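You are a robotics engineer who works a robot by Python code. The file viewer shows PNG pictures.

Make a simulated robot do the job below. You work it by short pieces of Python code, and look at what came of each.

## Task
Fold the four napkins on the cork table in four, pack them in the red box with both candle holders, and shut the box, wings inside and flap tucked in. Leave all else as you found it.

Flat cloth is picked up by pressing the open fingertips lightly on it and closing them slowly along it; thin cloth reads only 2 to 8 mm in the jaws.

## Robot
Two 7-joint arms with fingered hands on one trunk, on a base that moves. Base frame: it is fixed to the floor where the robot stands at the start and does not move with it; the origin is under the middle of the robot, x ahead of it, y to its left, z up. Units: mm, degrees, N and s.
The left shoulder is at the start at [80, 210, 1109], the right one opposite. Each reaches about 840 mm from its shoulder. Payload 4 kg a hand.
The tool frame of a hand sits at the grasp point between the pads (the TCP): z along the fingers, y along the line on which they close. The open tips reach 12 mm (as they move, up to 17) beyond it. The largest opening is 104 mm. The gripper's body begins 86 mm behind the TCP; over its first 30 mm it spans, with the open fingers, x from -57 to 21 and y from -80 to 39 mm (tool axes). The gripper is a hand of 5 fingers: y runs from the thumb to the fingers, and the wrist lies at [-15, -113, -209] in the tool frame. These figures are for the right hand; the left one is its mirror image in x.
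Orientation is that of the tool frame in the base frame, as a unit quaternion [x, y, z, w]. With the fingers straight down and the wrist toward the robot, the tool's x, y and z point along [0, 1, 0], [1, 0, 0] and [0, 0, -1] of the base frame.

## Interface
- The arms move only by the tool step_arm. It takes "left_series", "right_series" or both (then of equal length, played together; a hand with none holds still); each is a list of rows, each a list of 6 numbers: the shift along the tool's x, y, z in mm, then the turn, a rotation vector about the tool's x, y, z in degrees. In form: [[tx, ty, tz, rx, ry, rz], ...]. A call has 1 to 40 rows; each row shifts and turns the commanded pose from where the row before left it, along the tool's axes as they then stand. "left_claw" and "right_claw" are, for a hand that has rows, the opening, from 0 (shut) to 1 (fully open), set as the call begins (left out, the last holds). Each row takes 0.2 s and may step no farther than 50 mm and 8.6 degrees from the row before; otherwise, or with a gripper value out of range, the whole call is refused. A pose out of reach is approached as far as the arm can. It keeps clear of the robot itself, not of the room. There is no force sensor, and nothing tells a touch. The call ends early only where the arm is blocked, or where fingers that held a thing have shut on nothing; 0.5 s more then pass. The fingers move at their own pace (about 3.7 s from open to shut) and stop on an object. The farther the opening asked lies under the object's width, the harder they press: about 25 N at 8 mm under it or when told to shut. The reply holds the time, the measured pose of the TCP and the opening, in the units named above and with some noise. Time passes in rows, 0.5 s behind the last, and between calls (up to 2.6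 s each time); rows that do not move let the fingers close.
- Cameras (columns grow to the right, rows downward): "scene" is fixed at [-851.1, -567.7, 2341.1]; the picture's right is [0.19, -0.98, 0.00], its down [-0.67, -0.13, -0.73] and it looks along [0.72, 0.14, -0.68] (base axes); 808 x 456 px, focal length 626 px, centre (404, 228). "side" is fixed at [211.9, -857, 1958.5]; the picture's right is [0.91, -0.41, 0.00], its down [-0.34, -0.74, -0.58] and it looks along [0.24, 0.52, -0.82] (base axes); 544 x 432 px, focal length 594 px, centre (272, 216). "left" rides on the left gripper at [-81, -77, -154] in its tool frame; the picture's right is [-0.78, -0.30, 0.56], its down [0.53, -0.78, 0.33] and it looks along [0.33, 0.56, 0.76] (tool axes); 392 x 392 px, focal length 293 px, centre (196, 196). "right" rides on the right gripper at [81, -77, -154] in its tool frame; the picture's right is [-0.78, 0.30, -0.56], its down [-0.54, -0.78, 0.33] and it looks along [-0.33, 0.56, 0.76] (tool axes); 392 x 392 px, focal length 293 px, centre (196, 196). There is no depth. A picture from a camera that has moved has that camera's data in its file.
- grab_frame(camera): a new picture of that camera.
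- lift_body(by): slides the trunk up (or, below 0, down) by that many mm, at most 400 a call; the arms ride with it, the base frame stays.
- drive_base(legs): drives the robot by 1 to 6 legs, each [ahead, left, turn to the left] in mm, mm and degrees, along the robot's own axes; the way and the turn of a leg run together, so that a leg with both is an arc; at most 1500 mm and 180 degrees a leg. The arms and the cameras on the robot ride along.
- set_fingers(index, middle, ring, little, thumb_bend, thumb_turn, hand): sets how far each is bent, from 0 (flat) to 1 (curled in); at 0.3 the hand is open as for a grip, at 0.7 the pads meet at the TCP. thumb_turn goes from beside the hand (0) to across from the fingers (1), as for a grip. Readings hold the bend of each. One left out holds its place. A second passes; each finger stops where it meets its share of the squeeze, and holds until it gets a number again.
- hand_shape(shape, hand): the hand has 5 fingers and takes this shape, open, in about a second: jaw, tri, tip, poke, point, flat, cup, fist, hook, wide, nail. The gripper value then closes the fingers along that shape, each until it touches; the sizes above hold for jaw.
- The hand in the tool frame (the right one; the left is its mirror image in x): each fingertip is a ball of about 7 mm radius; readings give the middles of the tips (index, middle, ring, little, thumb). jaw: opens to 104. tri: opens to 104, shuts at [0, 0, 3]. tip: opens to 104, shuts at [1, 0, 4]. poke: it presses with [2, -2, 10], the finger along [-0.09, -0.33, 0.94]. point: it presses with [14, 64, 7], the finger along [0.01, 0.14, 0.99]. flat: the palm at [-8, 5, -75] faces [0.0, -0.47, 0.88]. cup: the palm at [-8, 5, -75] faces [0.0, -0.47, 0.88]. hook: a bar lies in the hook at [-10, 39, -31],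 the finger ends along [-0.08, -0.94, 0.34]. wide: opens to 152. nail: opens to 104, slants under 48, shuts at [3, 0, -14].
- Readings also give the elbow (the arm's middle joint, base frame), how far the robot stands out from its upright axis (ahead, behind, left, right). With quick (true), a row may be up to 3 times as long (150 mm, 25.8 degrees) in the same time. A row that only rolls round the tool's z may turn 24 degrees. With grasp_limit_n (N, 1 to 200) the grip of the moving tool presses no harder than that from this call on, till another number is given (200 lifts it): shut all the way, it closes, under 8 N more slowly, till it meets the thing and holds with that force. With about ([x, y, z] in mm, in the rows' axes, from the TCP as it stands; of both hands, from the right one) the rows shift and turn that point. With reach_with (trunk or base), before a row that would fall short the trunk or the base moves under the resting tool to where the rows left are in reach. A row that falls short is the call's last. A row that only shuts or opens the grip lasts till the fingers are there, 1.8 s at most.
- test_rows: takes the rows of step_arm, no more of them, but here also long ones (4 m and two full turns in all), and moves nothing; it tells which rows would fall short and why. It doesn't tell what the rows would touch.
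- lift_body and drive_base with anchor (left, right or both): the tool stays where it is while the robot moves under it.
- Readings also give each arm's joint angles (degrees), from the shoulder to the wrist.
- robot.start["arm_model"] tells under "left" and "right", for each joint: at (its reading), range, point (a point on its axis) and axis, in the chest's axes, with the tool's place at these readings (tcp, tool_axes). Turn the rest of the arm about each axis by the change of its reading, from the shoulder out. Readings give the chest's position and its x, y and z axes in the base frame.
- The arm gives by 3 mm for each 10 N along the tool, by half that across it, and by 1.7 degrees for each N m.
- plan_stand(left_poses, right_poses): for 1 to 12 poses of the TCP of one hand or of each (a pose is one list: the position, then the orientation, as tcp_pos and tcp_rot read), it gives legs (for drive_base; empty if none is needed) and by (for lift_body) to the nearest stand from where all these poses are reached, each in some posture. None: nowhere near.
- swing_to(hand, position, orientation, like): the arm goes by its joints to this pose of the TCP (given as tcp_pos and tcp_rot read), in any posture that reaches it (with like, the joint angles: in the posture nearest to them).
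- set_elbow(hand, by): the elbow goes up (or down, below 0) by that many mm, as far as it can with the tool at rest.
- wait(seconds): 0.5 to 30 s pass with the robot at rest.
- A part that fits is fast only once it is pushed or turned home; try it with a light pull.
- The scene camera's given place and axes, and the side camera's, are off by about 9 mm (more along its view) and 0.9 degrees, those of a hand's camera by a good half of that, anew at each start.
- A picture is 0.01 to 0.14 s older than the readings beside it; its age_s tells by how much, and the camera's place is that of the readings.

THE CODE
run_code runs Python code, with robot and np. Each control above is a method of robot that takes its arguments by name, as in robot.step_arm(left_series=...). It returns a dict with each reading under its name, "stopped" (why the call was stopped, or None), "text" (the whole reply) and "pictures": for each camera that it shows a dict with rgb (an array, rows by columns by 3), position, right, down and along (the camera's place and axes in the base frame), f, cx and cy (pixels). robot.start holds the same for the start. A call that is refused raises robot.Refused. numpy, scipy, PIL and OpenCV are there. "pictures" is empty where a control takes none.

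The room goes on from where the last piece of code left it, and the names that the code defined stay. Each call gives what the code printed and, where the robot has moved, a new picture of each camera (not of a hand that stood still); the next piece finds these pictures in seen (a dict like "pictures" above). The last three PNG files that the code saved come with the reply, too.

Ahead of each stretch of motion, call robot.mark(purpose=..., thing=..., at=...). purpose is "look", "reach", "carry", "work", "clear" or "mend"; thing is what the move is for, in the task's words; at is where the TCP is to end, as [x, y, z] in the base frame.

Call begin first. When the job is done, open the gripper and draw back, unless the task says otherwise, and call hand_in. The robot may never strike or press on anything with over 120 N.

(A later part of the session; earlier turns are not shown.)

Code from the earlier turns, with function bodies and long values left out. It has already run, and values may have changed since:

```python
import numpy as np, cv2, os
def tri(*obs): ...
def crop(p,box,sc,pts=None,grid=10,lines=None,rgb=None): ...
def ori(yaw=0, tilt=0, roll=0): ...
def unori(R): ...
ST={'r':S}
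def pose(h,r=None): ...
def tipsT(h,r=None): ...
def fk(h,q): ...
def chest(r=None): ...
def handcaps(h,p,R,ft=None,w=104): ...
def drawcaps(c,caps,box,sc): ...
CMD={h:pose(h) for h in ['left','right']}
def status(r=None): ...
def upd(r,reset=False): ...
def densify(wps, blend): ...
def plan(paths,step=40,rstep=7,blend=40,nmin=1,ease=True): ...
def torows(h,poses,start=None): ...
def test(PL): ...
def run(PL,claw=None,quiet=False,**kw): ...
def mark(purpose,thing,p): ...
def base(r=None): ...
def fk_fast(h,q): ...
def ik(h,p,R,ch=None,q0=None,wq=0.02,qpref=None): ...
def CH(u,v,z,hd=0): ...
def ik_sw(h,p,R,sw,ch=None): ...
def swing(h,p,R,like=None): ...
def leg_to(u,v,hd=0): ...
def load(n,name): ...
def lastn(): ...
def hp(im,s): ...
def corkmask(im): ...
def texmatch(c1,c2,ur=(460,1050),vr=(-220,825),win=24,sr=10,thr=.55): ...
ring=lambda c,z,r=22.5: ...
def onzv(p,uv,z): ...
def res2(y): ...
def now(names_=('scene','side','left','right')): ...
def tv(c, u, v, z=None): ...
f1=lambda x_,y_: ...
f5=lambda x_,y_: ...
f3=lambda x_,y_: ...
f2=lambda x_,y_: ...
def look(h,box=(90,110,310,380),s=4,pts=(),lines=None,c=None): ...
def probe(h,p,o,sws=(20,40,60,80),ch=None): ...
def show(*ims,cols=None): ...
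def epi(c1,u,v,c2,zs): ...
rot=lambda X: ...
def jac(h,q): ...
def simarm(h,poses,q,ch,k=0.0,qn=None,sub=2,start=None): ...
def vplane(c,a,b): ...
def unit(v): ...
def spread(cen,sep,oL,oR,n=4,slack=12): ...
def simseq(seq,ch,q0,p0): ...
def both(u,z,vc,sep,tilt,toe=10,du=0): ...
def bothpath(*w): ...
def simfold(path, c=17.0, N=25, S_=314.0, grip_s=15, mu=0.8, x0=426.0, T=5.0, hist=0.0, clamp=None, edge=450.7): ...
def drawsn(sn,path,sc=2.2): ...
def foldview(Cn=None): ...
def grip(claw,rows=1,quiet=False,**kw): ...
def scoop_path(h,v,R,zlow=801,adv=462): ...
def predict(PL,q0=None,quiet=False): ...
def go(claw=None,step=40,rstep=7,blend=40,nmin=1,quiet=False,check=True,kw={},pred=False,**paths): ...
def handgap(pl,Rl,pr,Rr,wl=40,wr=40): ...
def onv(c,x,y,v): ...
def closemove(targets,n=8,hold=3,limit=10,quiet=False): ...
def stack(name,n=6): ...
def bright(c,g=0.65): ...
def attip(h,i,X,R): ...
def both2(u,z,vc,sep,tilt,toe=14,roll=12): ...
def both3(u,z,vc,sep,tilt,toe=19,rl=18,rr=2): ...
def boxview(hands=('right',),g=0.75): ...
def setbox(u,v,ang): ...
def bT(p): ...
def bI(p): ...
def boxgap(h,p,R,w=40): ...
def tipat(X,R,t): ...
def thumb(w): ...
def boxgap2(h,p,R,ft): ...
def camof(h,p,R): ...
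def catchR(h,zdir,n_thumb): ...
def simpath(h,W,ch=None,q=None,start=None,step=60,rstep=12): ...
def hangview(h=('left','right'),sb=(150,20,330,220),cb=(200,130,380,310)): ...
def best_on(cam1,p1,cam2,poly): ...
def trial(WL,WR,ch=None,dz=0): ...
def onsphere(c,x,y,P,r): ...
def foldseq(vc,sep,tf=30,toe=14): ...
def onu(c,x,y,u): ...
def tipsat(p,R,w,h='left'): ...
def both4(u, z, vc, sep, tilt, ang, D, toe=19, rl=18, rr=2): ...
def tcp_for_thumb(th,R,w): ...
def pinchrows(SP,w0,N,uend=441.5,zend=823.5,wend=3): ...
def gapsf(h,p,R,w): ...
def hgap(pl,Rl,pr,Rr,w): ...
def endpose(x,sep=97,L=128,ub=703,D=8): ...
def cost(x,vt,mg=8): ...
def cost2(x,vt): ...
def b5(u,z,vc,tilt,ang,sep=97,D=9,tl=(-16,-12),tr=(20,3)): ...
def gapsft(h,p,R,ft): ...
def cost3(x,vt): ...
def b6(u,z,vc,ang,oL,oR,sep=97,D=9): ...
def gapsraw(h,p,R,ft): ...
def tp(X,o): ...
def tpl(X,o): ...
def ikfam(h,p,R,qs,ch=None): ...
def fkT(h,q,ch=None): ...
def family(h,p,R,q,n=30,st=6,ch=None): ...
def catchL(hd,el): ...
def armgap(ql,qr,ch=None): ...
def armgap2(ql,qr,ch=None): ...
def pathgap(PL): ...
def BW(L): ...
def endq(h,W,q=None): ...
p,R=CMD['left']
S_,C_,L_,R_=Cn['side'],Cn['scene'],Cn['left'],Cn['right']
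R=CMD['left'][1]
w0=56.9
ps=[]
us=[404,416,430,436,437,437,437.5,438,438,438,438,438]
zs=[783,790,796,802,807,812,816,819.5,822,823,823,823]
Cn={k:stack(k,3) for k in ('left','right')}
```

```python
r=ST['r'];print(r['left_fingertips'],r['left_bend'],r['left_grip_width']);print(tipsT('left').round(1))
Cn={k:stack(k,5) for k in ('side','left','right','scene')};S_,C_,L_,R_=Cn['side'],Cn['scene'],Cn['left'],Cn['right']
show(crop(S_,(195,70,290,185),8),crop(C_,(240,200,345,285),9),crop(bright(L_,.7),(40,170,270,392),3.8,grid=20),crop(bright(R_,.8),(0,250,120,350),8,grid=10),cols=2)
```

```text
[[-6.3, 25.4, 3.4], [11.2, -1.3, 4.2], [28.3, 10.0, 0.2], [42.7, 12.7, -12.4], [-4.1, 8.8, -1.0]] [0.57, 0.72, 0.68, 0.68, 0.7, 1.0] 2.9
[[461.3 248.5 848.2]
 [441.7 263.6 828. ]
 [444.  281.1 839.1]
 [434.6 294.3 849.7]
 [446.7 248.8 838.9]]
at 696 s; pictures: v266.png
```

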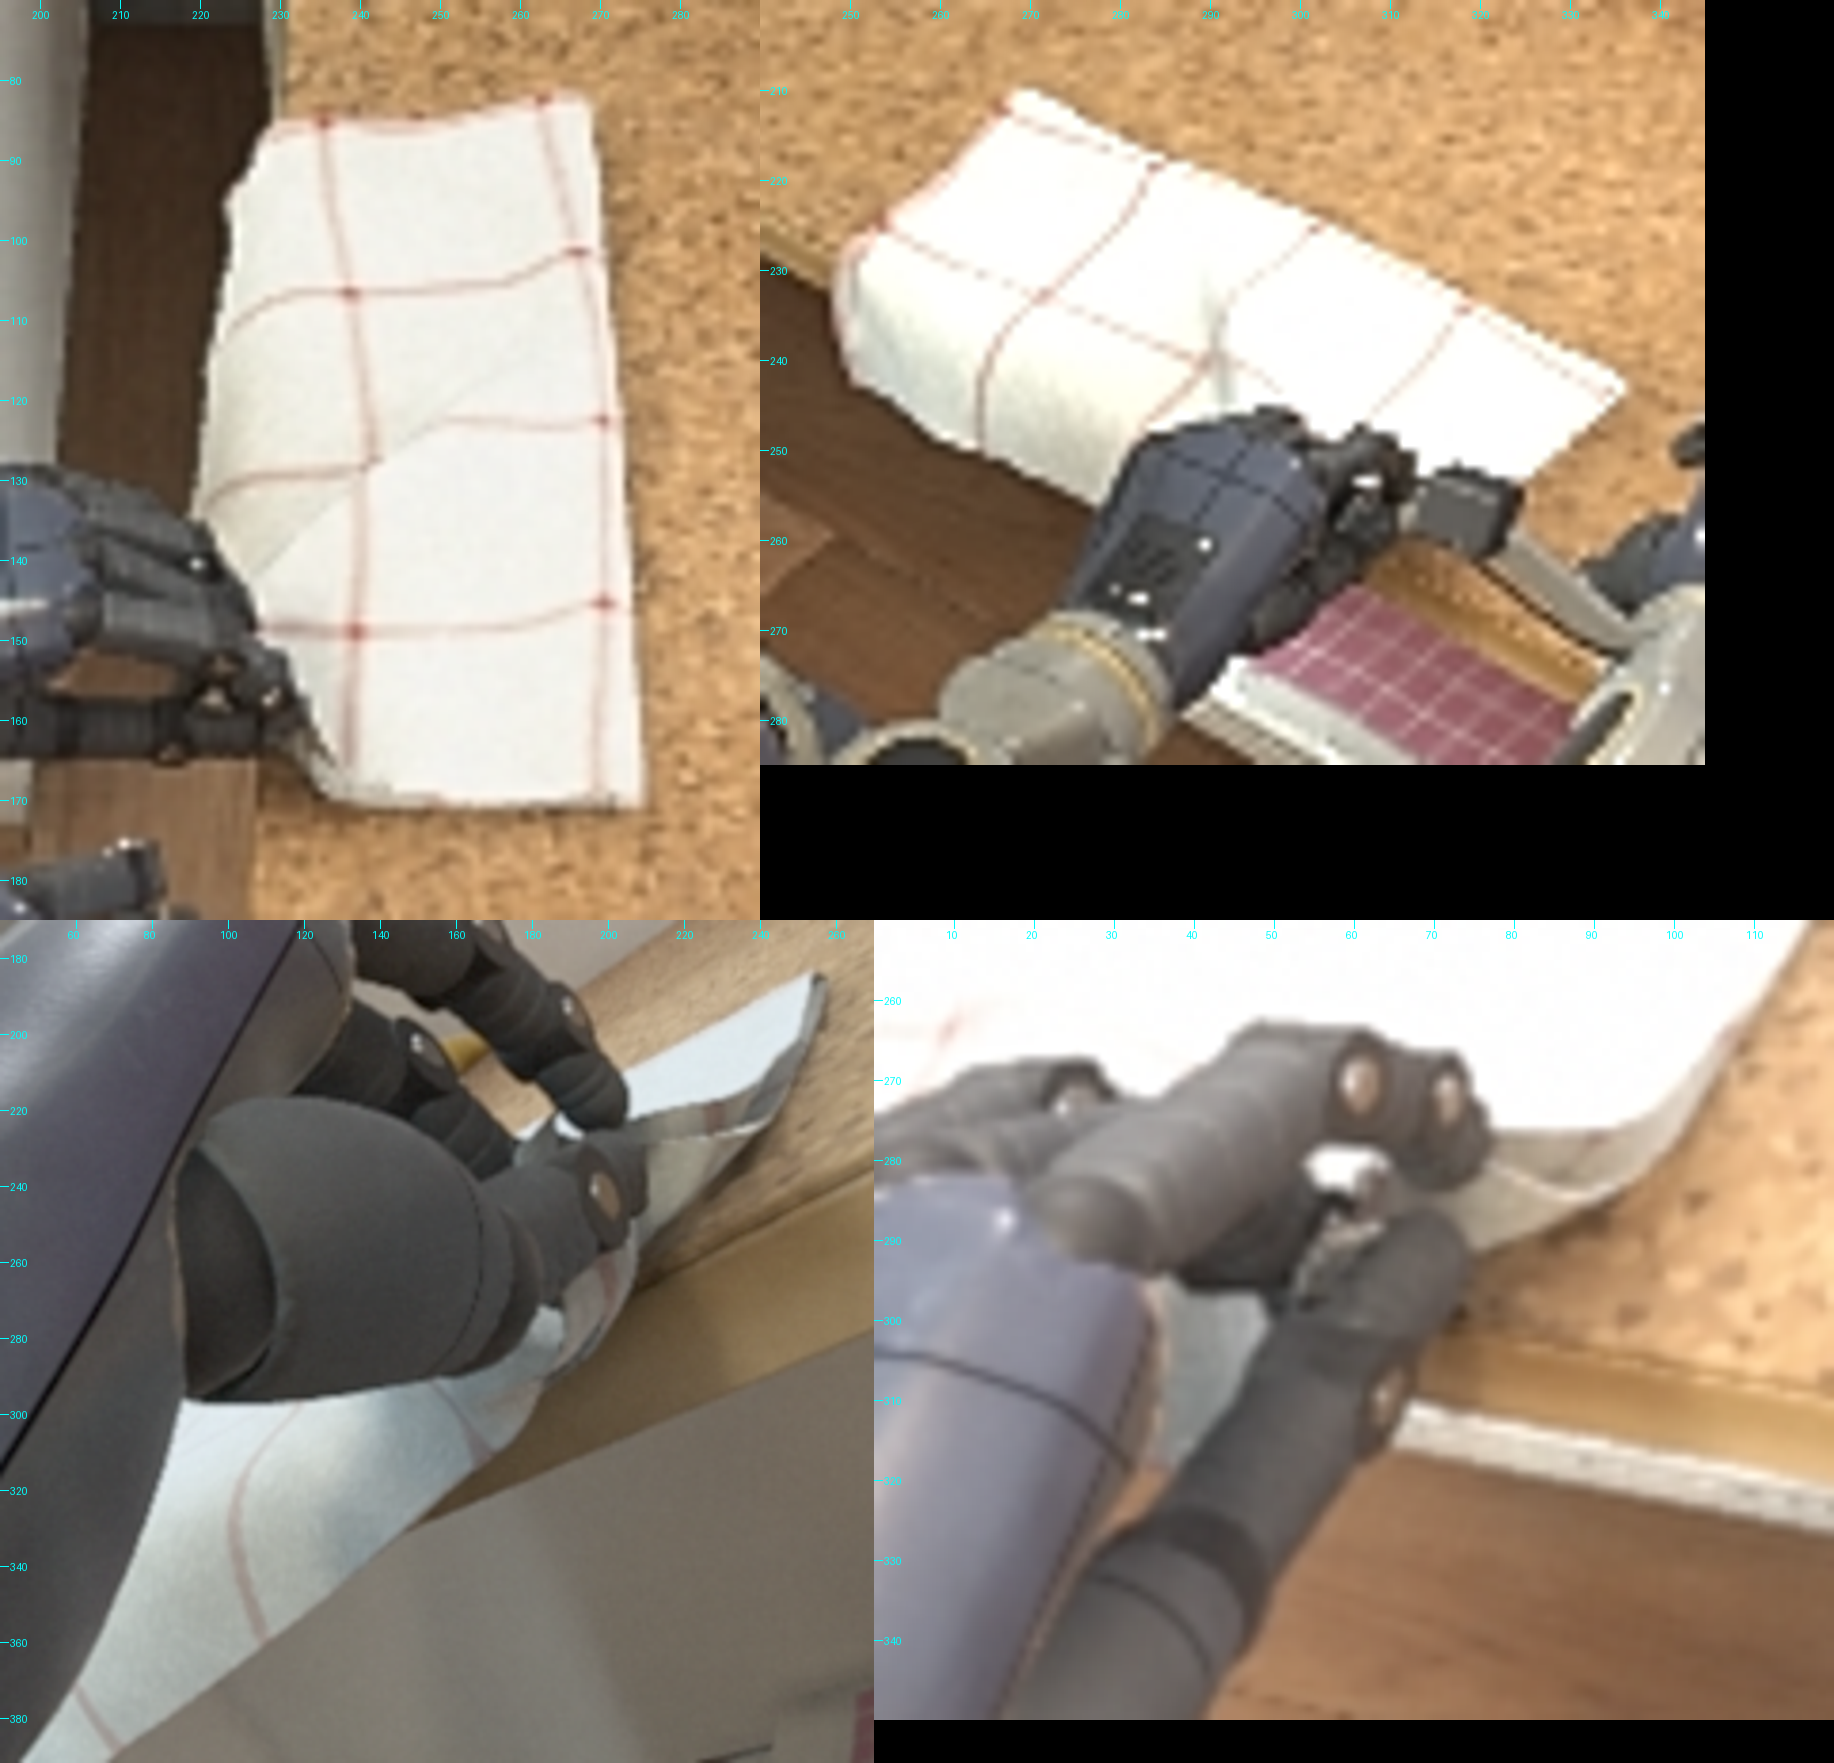

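```python
R=CMD['left'][1]
mark('mend','white napkin',tcp_for_thumb((410,250,784),R,56))
ps=[]
for k in range(1,12):
    w=min(56,3+5.6*max(0,k-1));f=np.array([456+2*k/11,250.5,842-4*k/11])
    ps.append((f-R.apply([-6,7+w/2,4.5]),R))
run({'left':ps},{'left':0.54})
Cn={k:stack(k,4) for k in ('side','left','right')};S_,L_,R_=Cn['side'],Cn['left'],Cn['right']
print(tipsT('left').round(1))
show(crop(S_,(195,70,290,185),7),crop(bright(L_,.7),(100,140,290,340),4,grid=20),crop(bright(R_,1.2),(0,220,140,370),4,grid=10))
```

```text
t=698.8 stopped=None base [-63. 327.] hd 0.3 chest z 1111
  left [430.2 254.  813.5] [ 7.7 47.8  0.3] w 56.5 err [-0.5  1.2 -1.5] elb [183. 538. 860.] q [ -5  34 -82  83 -52 -93  91]
  right [406.9  71.  981.4] [10.2 21.9 45.1] w 38.0 err [ 0.9 -1.  -0.6] elb [154.  87. 844.] q [  15   30   30  113   54 -107    5]
[[456.9 250.7 836.3]
 [454.7 267.5 837.2]
 [450.4 285.2 839.1]
 [440.2 298.6 849.5]
 [406.8 251.2 784.9]]
at 699 s; pictures: scene, left, side, v267.png
```

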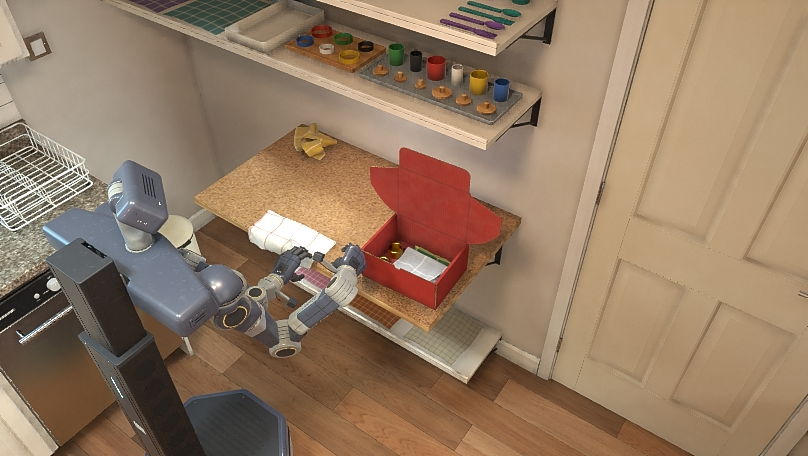

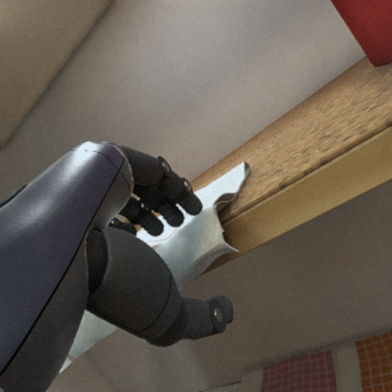

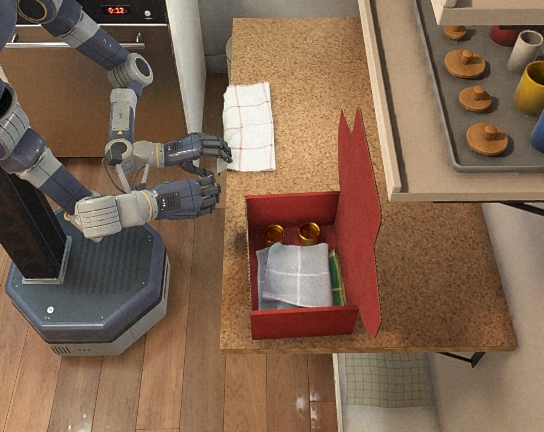

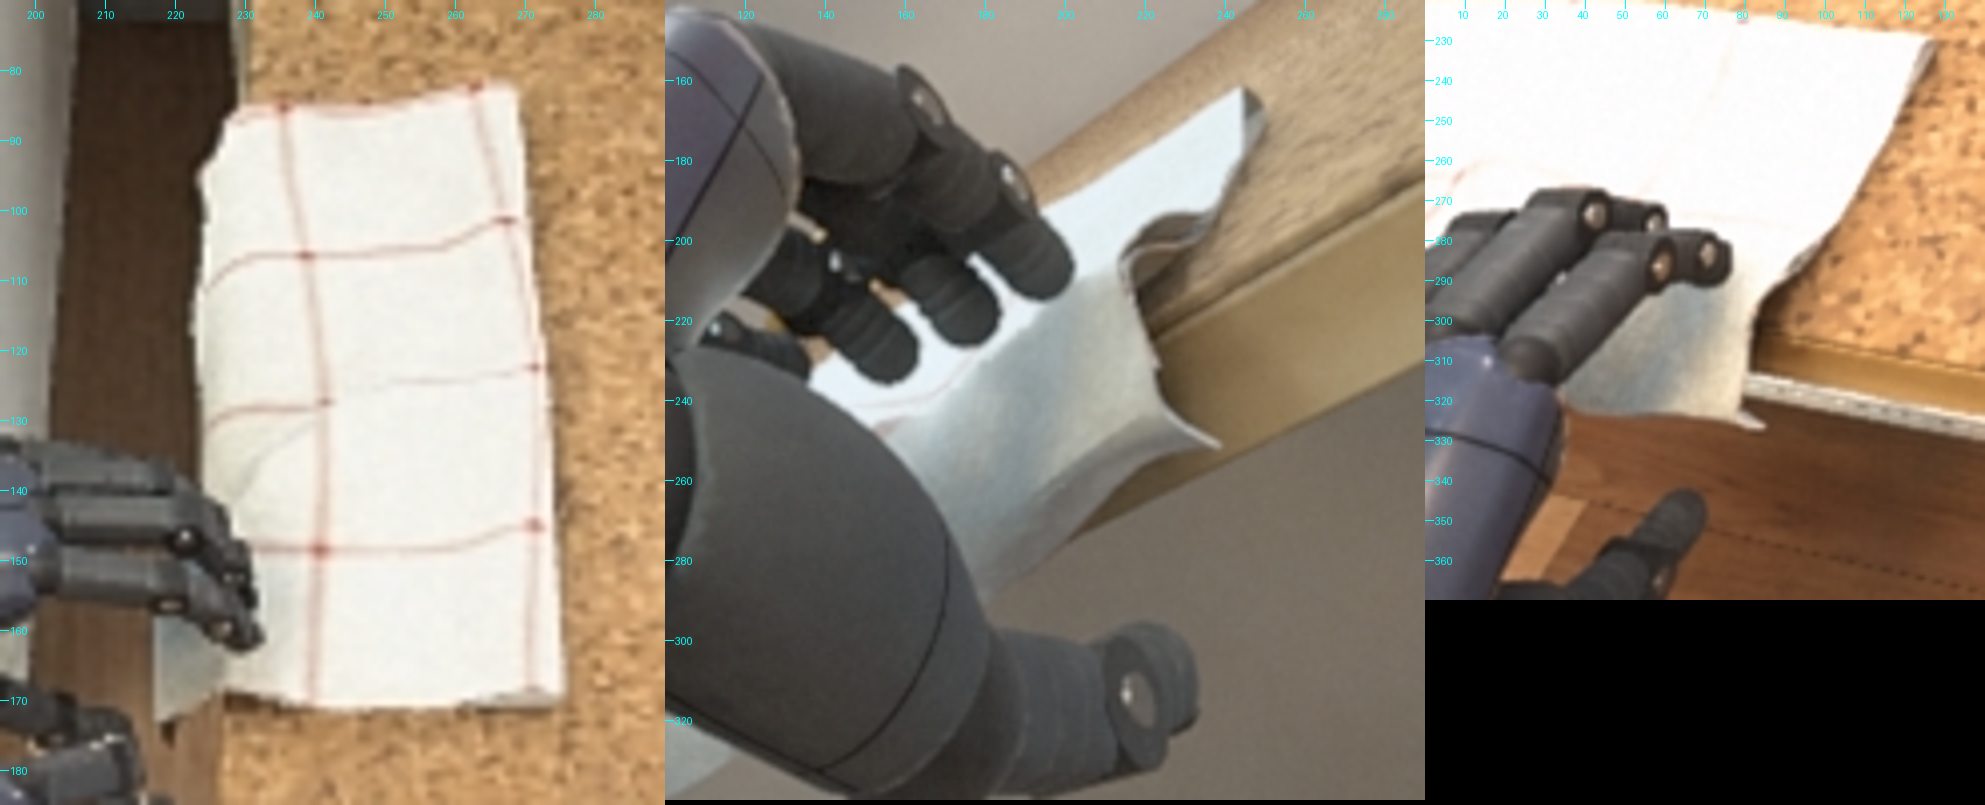

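```python
def fpose(f,w=56): return (np.array(f,float)-R.apply([-6,7+w/2,4.5]),R)
go(left=[fpose((457,250.5,828.3)),fpose((479,250.5,828.3)),fpose((479,250.5,838))],step=8,blend=2)
Cn={k:stack(k,4) for k in ('side','left','right')};S_,L_,R_=Cn['side'],Cn['left'],Cn['right']
print(tipsT('left').round(1))
show(crop(S_,(195,70,290,185),7),crop(bright(L_,.7),(100,140,290,340),4,grid=20),crop(bright(R_,1.2),(0,220,140,370),4,grid=10))
```

```text
t=700.6 stopped=None base [-63. 327.] hd 0.3 chest z 1112
  left [451.5 254.4 814.2] [ 7.9 47.8  0.3] w 56.9 err [-0.2  1.7 -0.8] elb [192. 538. 867.] q [ -5  36 -81  81 -50 -90  92]
  right [406.9  70.9 981.6] [10.2 21.9 45.1] w 38.0 err [ 0.9 -1.1 -0.4] elb [153.  87. 844.] q [  15   30   30  113   54 -107    5]
[[478.2 251.2 837. ]
 [477.1 269.1 837.3]
 [471.6 285.7 839.7]
 [461.4 299.1 850.2]
 [428.2 251.5 785.6]]
at 701 s; pictures: scene, left, side, v268.png
```

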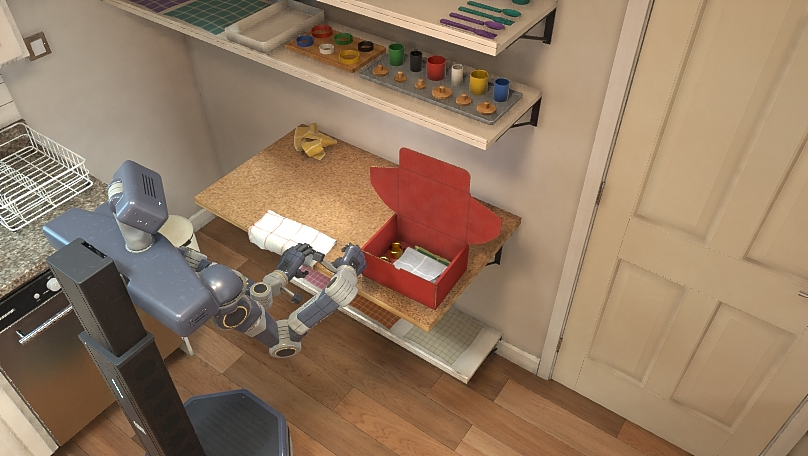

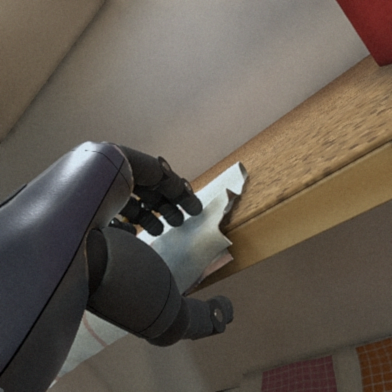

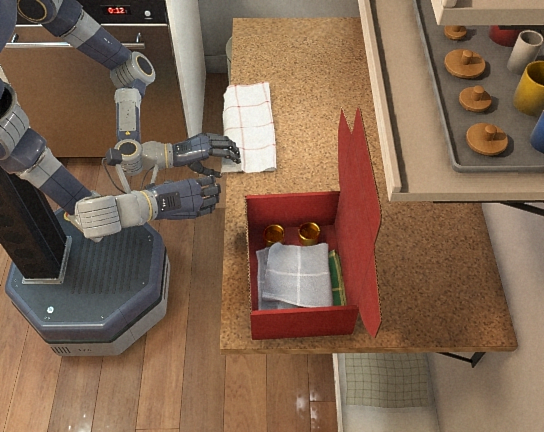

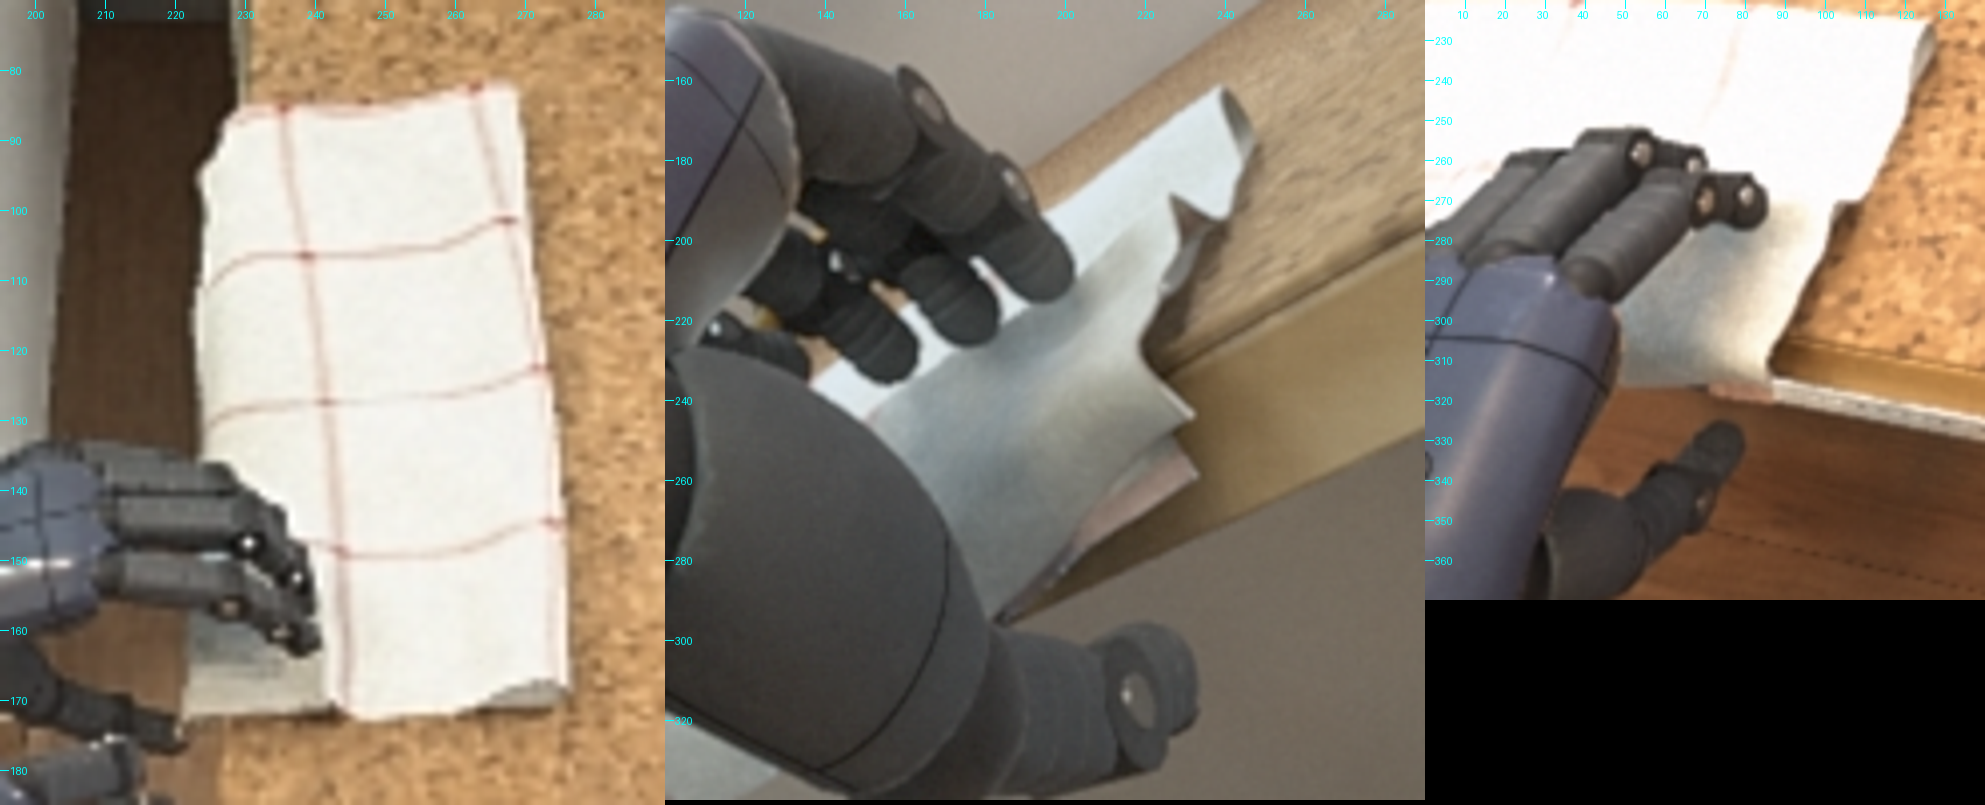

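```python
print('bottom',tri((L_,233,259),(R_,87,320)),'top',tri((L_,232,243.5),(R_,87,315)),tri((L_,232,243.5),(S_,221,172.5)))
for px in [(200,280),(184,295)]: print(onv(L_,*px,262),onv(L_,*px,280))
show(crop(bright(R_,1.0),(40,270,110,350),10,grid=10),crop(bright(L_,.7),(160,200,260,320),7,grid=10))
```

```text
bottom (array([437.8, 230.2, 806. ]), [0.8, 0.8]) top (array([439.8, 227. , 814. ]), [1.9, 1.9]) (array([437.1, 226.9, 816.5]), [3.8, 3.8])
[444.8 262.  800.2] [468.6 280.  790. ]
[424.3 262.  805. ] [444.8 280.  795.7]
at 701 s; pictures: v269.png
```

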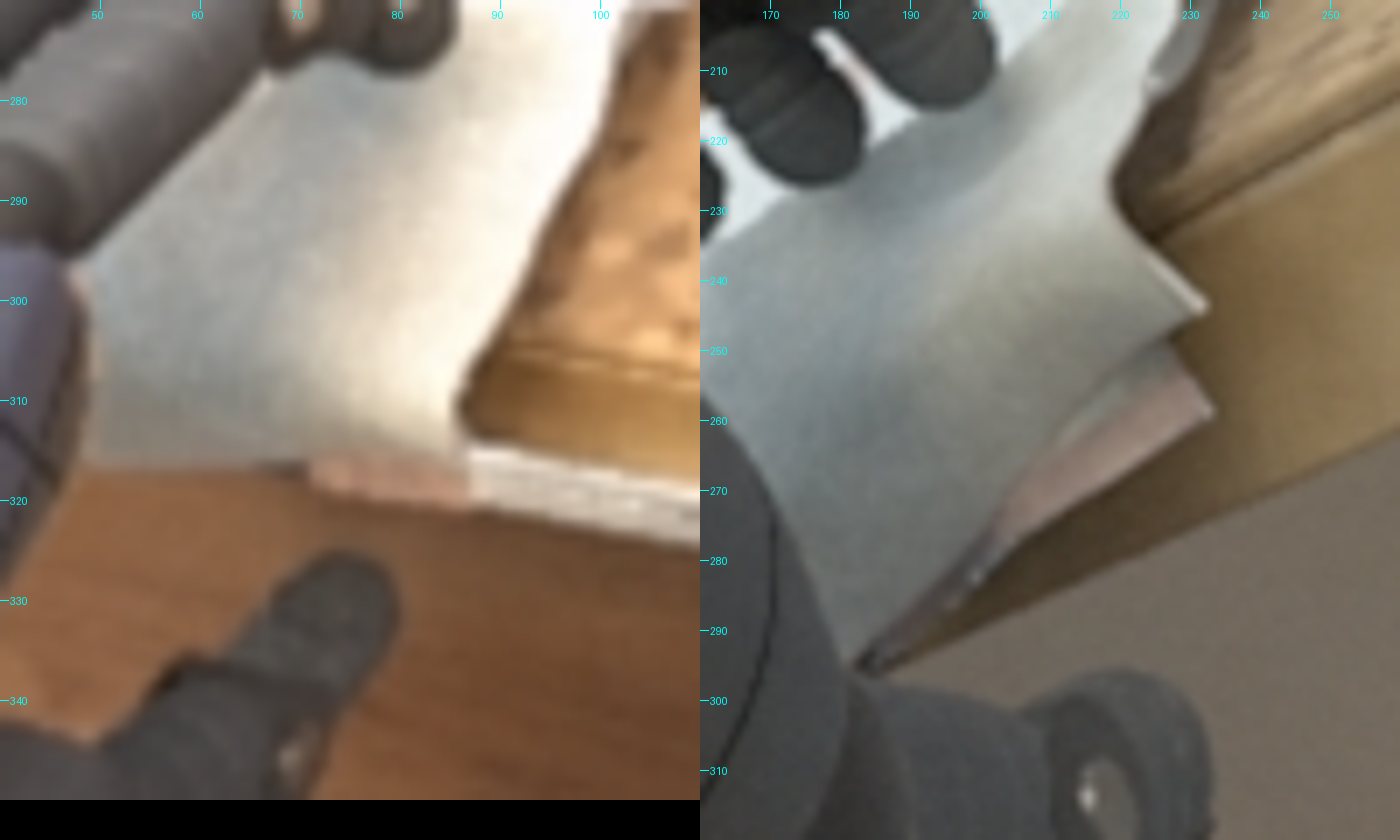

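```python
w0=56.9;ps=[]
us=[436,442.5,443,443,442.5,442,441.5,441,440.5,440.5,440.5,440.5,440.5];zs=[787,790,796,802,807,812,816,819.5,822,823.5,823.5,823.5,823.5]
for k in range(13):
    w=max(3,w0-5.6*(k+0.5));ps.append((tcp_for_thumb((us[k],246.5,zs[k]+0.7),R,w),R))
mark('reach','white napkin',ps[-1][0])
r=run({'left':ps},{'left':0},grasp_limit_n=10);print(r['left_fingertips'])
Cn={k:stack(k,3) for k in ('left','right','side')}
show(crop(Cn['side'],(195,70,290,185),7),crop(bright(Cn['right'],1.3),(0,200,150,360),4,grid=10),look('left',(120,150,290,310),4,c=bright(Cn['left'],.75)))
```

```text
t=703.5 stopped=None base [-63. 327.] hd 0.3 chest z 1112
  left [443.8 248.8 832.5] [ 7.8 47.8  0.1] w 0.0 err [-0.4  1.8 -1.1] elb [194. 532. 869.] q [ -7  36 -80  84 -49 -92  89]
  right [406.9  71.  981.4] [10.2 21.9 45.1] w 38.0 err [ 0.9 -1.  -0.6] elb [153.  87. 844.] q [  15   30   30  113   54 -107    5]
[[-6.1, 3.2, 4.4], [11.7, 2.0, 4.6], [28.0, -0.5, 0.1], [41.5, 2.1, -13.2], [0.0, -10.1, 4.2]]
at 704 s; pictures: scene, left, side, v270.png
```

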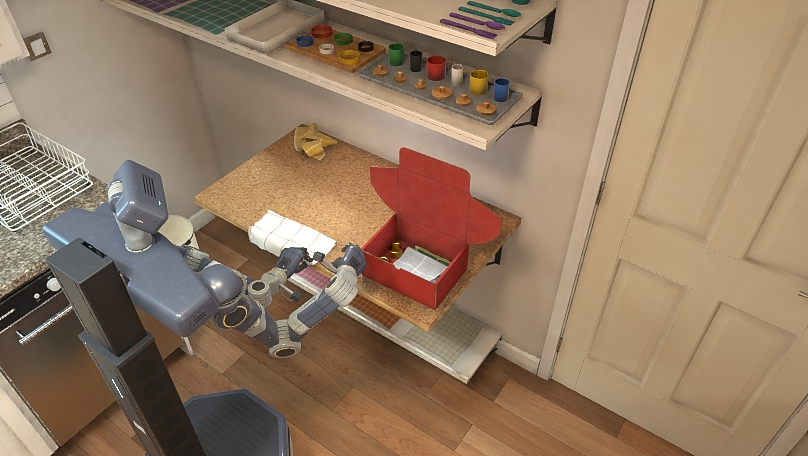

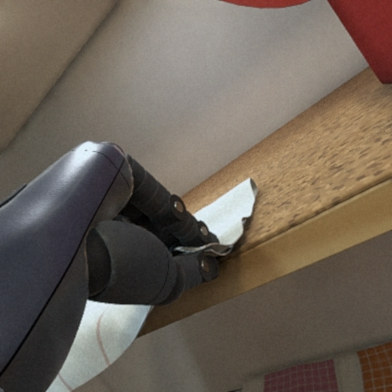

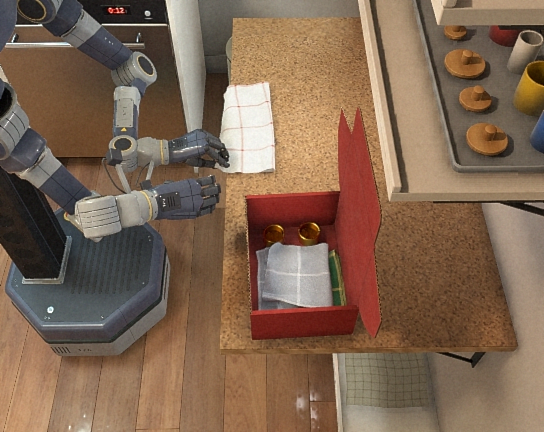

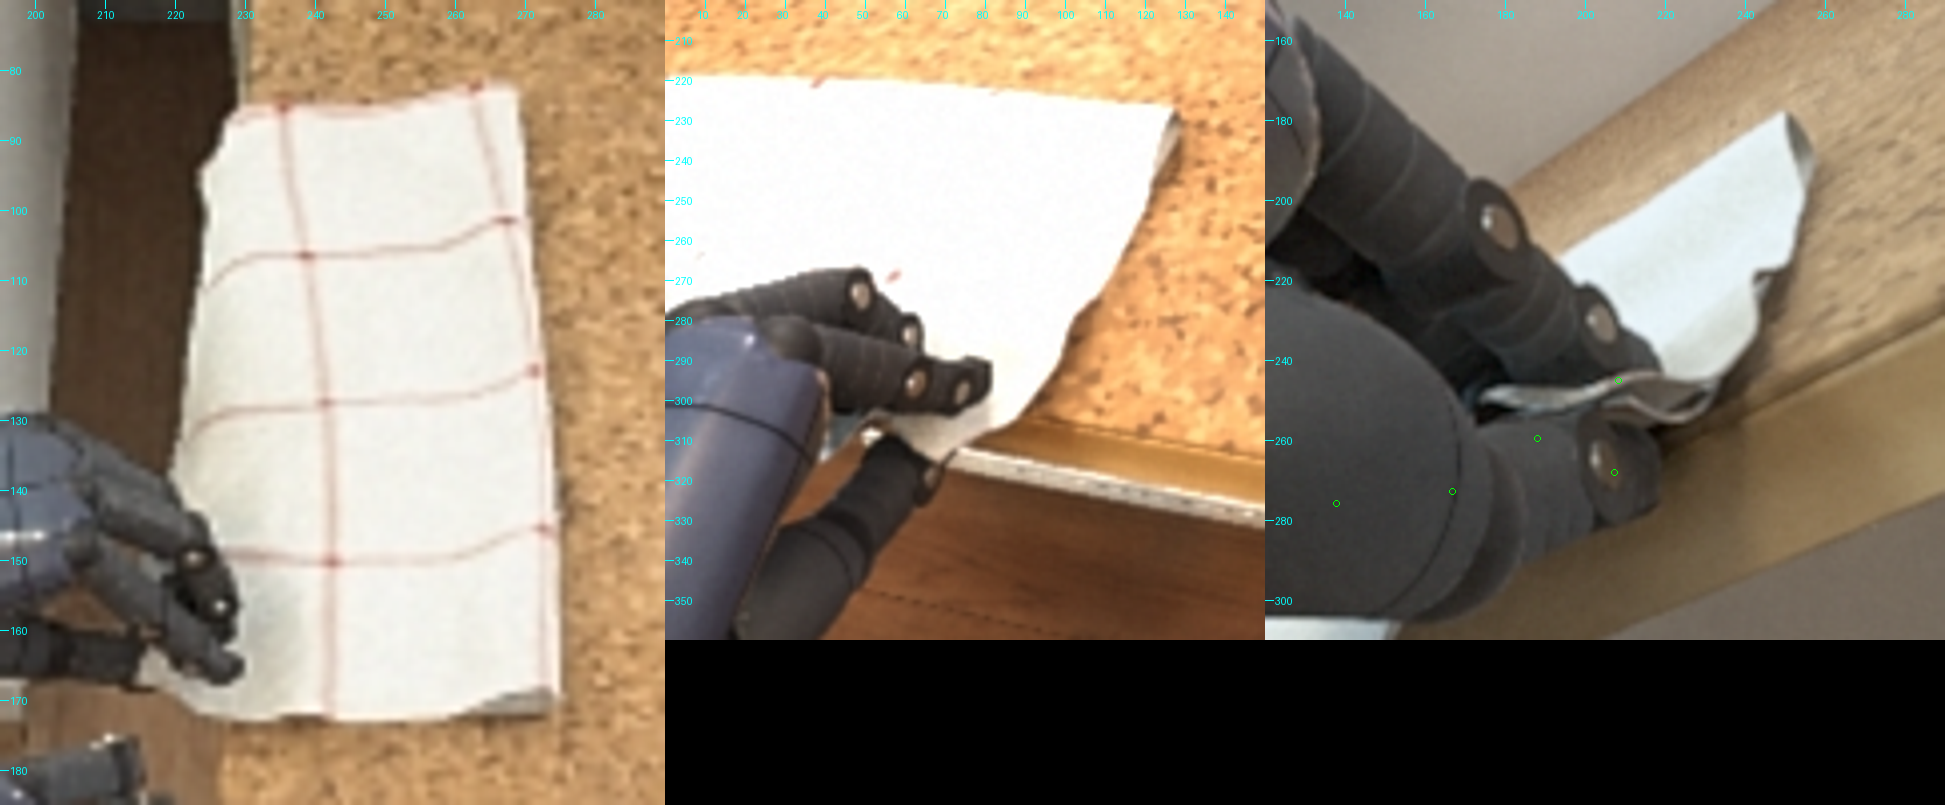

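```python
WL=[((450,260,875),ori(3,42,0)),((460,285,945),ori(-7,32,0)),((480,335,1062),ori(-4,21,0))]
WR=[((406,72,982),ori(10,22,45)),((404,90,975),ori(9,22,49)),((403,170,962),ori(4,21,57))]
PL=plan(dict(left=WL,right=WR),[20,26,30],7,30);pathgap(PL);print([int(hgap(a[0],a[1],b[0],b[1],38)) for a,b in zip(PL['left'],PL['right'])])
mark('work','white napkin',(480,335,1062))
go(left=WL,right=WR,step=[20,26,30],blend=30,pred=True)
robot.wait(seconds=0.7)
Cn=hangview(h=('left','right'),sb=(170,30,310,200),cb=(220,150,360,300))
```

```text
[52, 73, 93, 119, 145, 150, 141, 130, 125, 127, 135, 139] worst pair (5, 0)
[116, 110, 107, 108, 117, 131, 142, 143, 138, 140, 147, 152]
 pred left q [   3   69  -44  102   12 -106   43] elb [292. 562. 992.] counter gap 232 table/box gap 151 margins [101  55  68  39 117   9  85] max j6 -87 min j2 37
 pred right q [ -2  11  28 124  52 -83  21] elb [ 56. 126. 814.] counter gap 682 table/box gap 225 margins [ 92  77 116  23 109   9 151] max j6 -83 min j2 11
t=706.4 stopped=None base [-63. 327.] hd 0.3 chest z 1112
  left [ 479.9  336.5 1060.1] [-4.3 21.   0.2] w 0.0 err [-0.1  1.5 -1.9] elb [290. 565. 991.] q [   3   69  -44  103   13 -106   43]
  right [404.2 170.  960.7] [ 4.3 21.2 56.6] w 38.0 err [ 1.2 -0.  -1.3] elb [ 55. 124. 814.] q [ -2  10  28 124  52 -82  20]
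at 707 s; pictures: scene, right, left, side, v271.png
```

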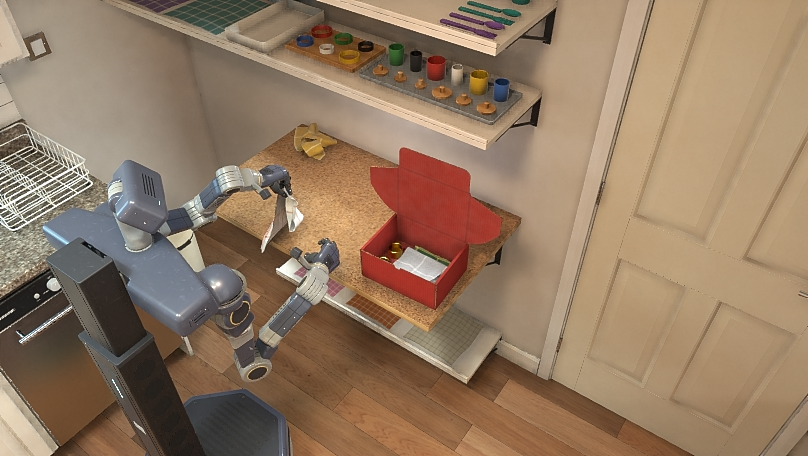

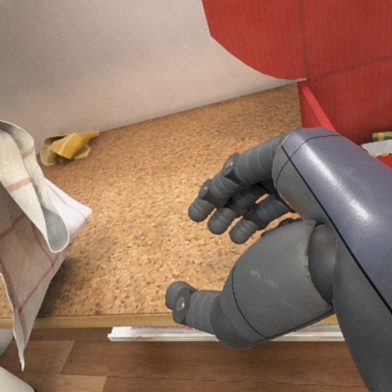

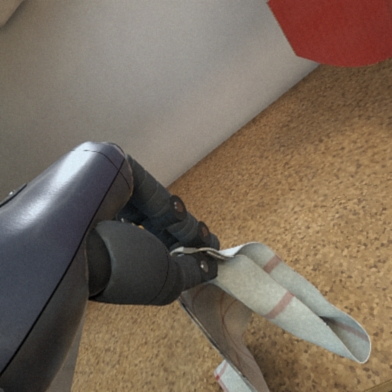

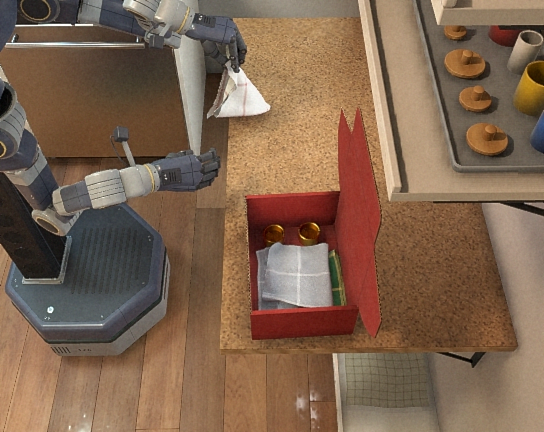

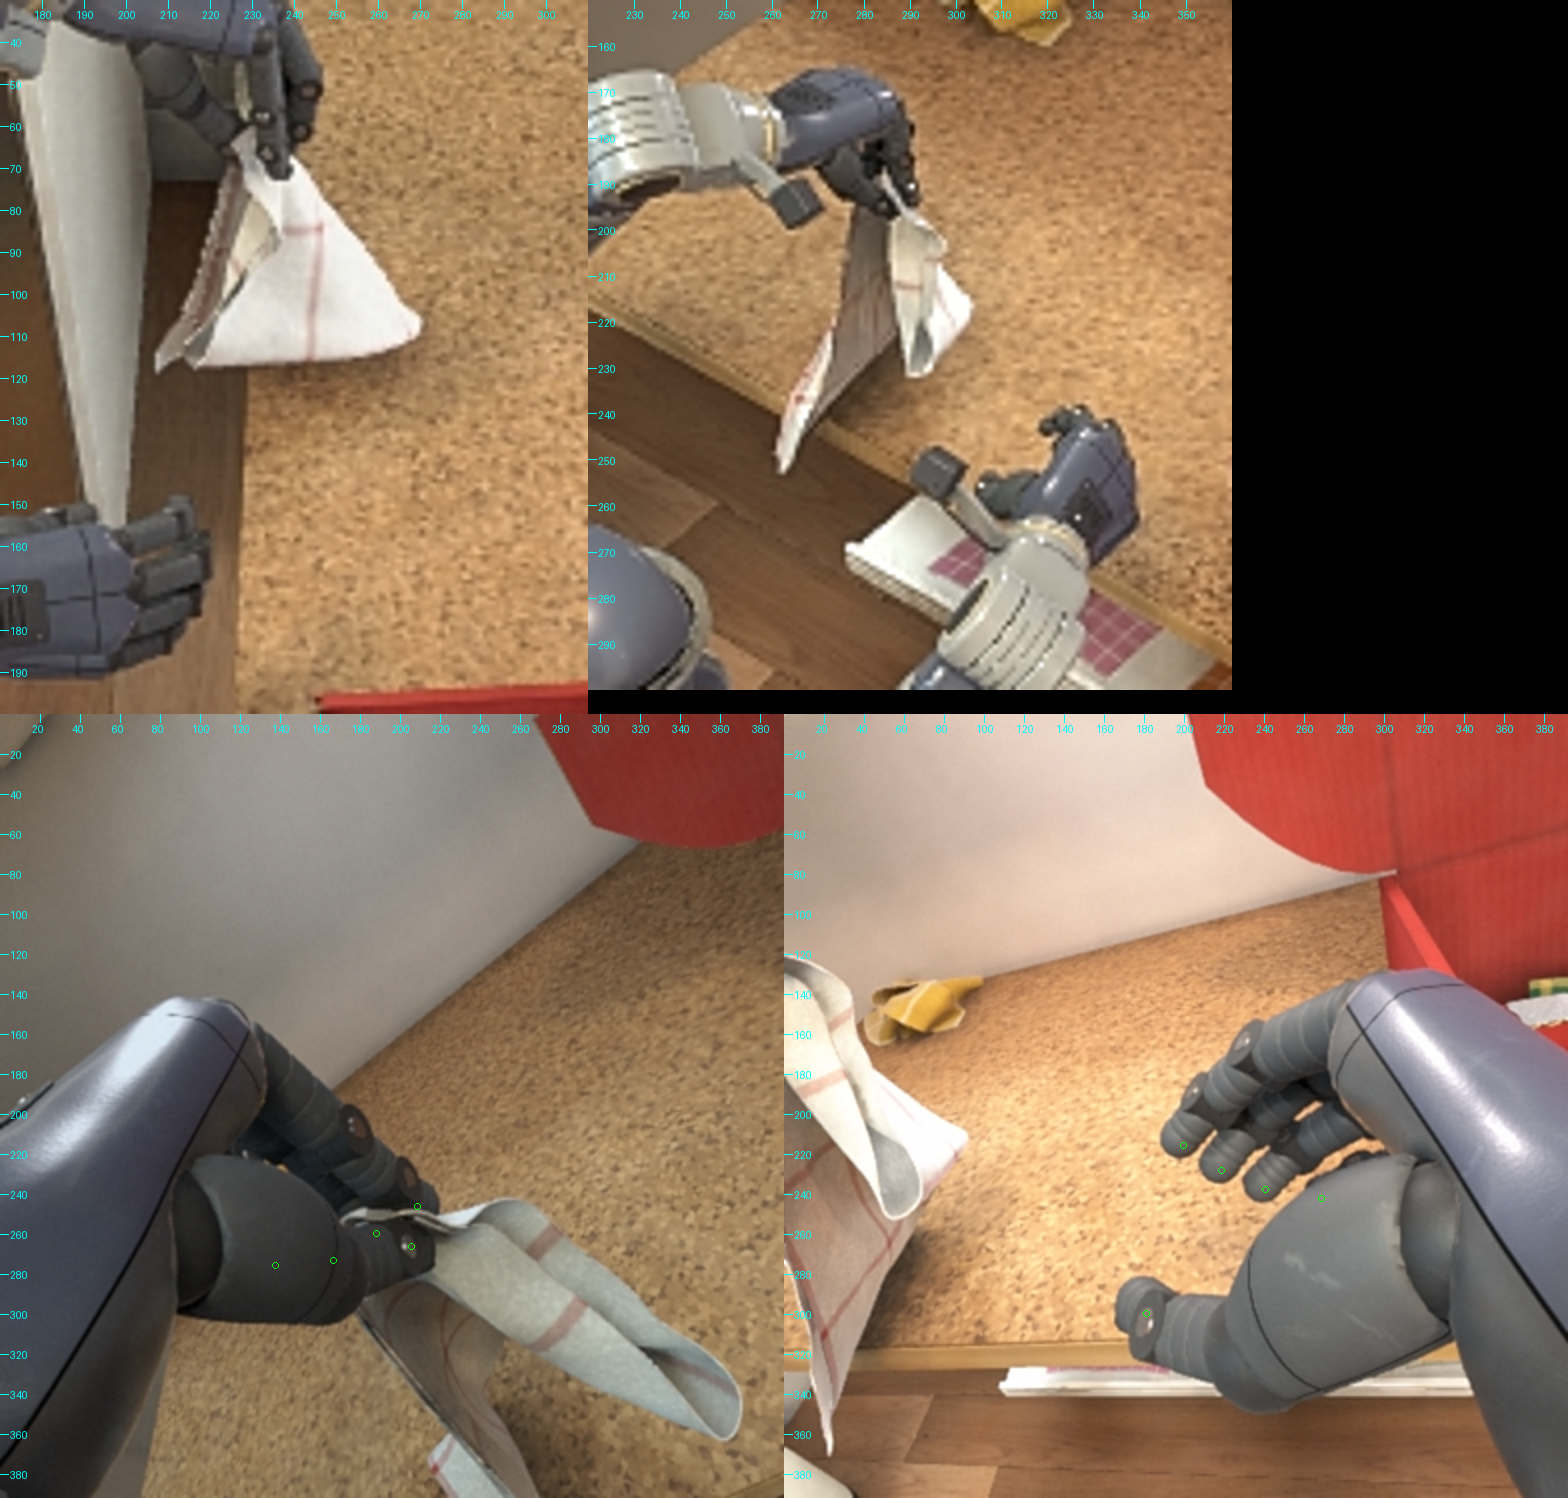

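```python
S_,C_,R_,L_=Cn['side'],Cn['scene'],Cn['right'],Cn['left']
F=tri((L_,364,361),(R_,58,252),(C_,291.5,232),(S_,215,117.3));print('F_R',F)
print('kink',tri((S_,270,107),(C_,303.5,217),(R_,92,212)))
print('N_L',tri((S_,207,119),(C_,262.5,253),(R_,22.5,370)))
print('stripe bottom layer',tri((L_,290,293),(R_,31,180)),'top layer',tri((L_,277,258),(R_,34,150)))
print('loop top',tri((L_,325,319),(R_,43,209)),'loop sides',tri((L_,368,338),(R_,68,228)),tri((L_,345,350),(R_,49,240)))
print('stripe on fold',tri((S_,244,116),(R_,75,228)))
show(crop(S_,(200,55,280,130),10),crop(bright(R_,1.2),(0,110,110,290),5,grid=10),crop(bright(L_,.8),(200,220,392,392),3.4,grid=20))
```

```text
F_R (array([429. , 294.2, 948.9]), [2.3, 3.6, 2.6, 3.1])
kink (array([557.3, 367.3, 891.3]), [9.1, 7.8, 1.9])
N_L (array([391.4, 414.7, 815.8]), [1.2, 1.9, 2.7])
stripe bottom layer (array([ 460.7,  307.6, 1003.3]), [0.2, 0.2]) top layer (array([ 475.6,  301. , 1021.3]), [0.1, 0.1])
loop top (array([445.1, 298.9, 984.2]), [0.2, 0.2]) loop sides (array([434.6, 282.5, 966.9]), [3.4, 3.4]) (array([432.9, 301.1, 961.9]), [0.0, 0.0])
stripe on fold (array([493.9, 332.2, 917.2]), [5.8, 5.8])
scaled 0.994
at 707 s; pictures: v272.png
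```

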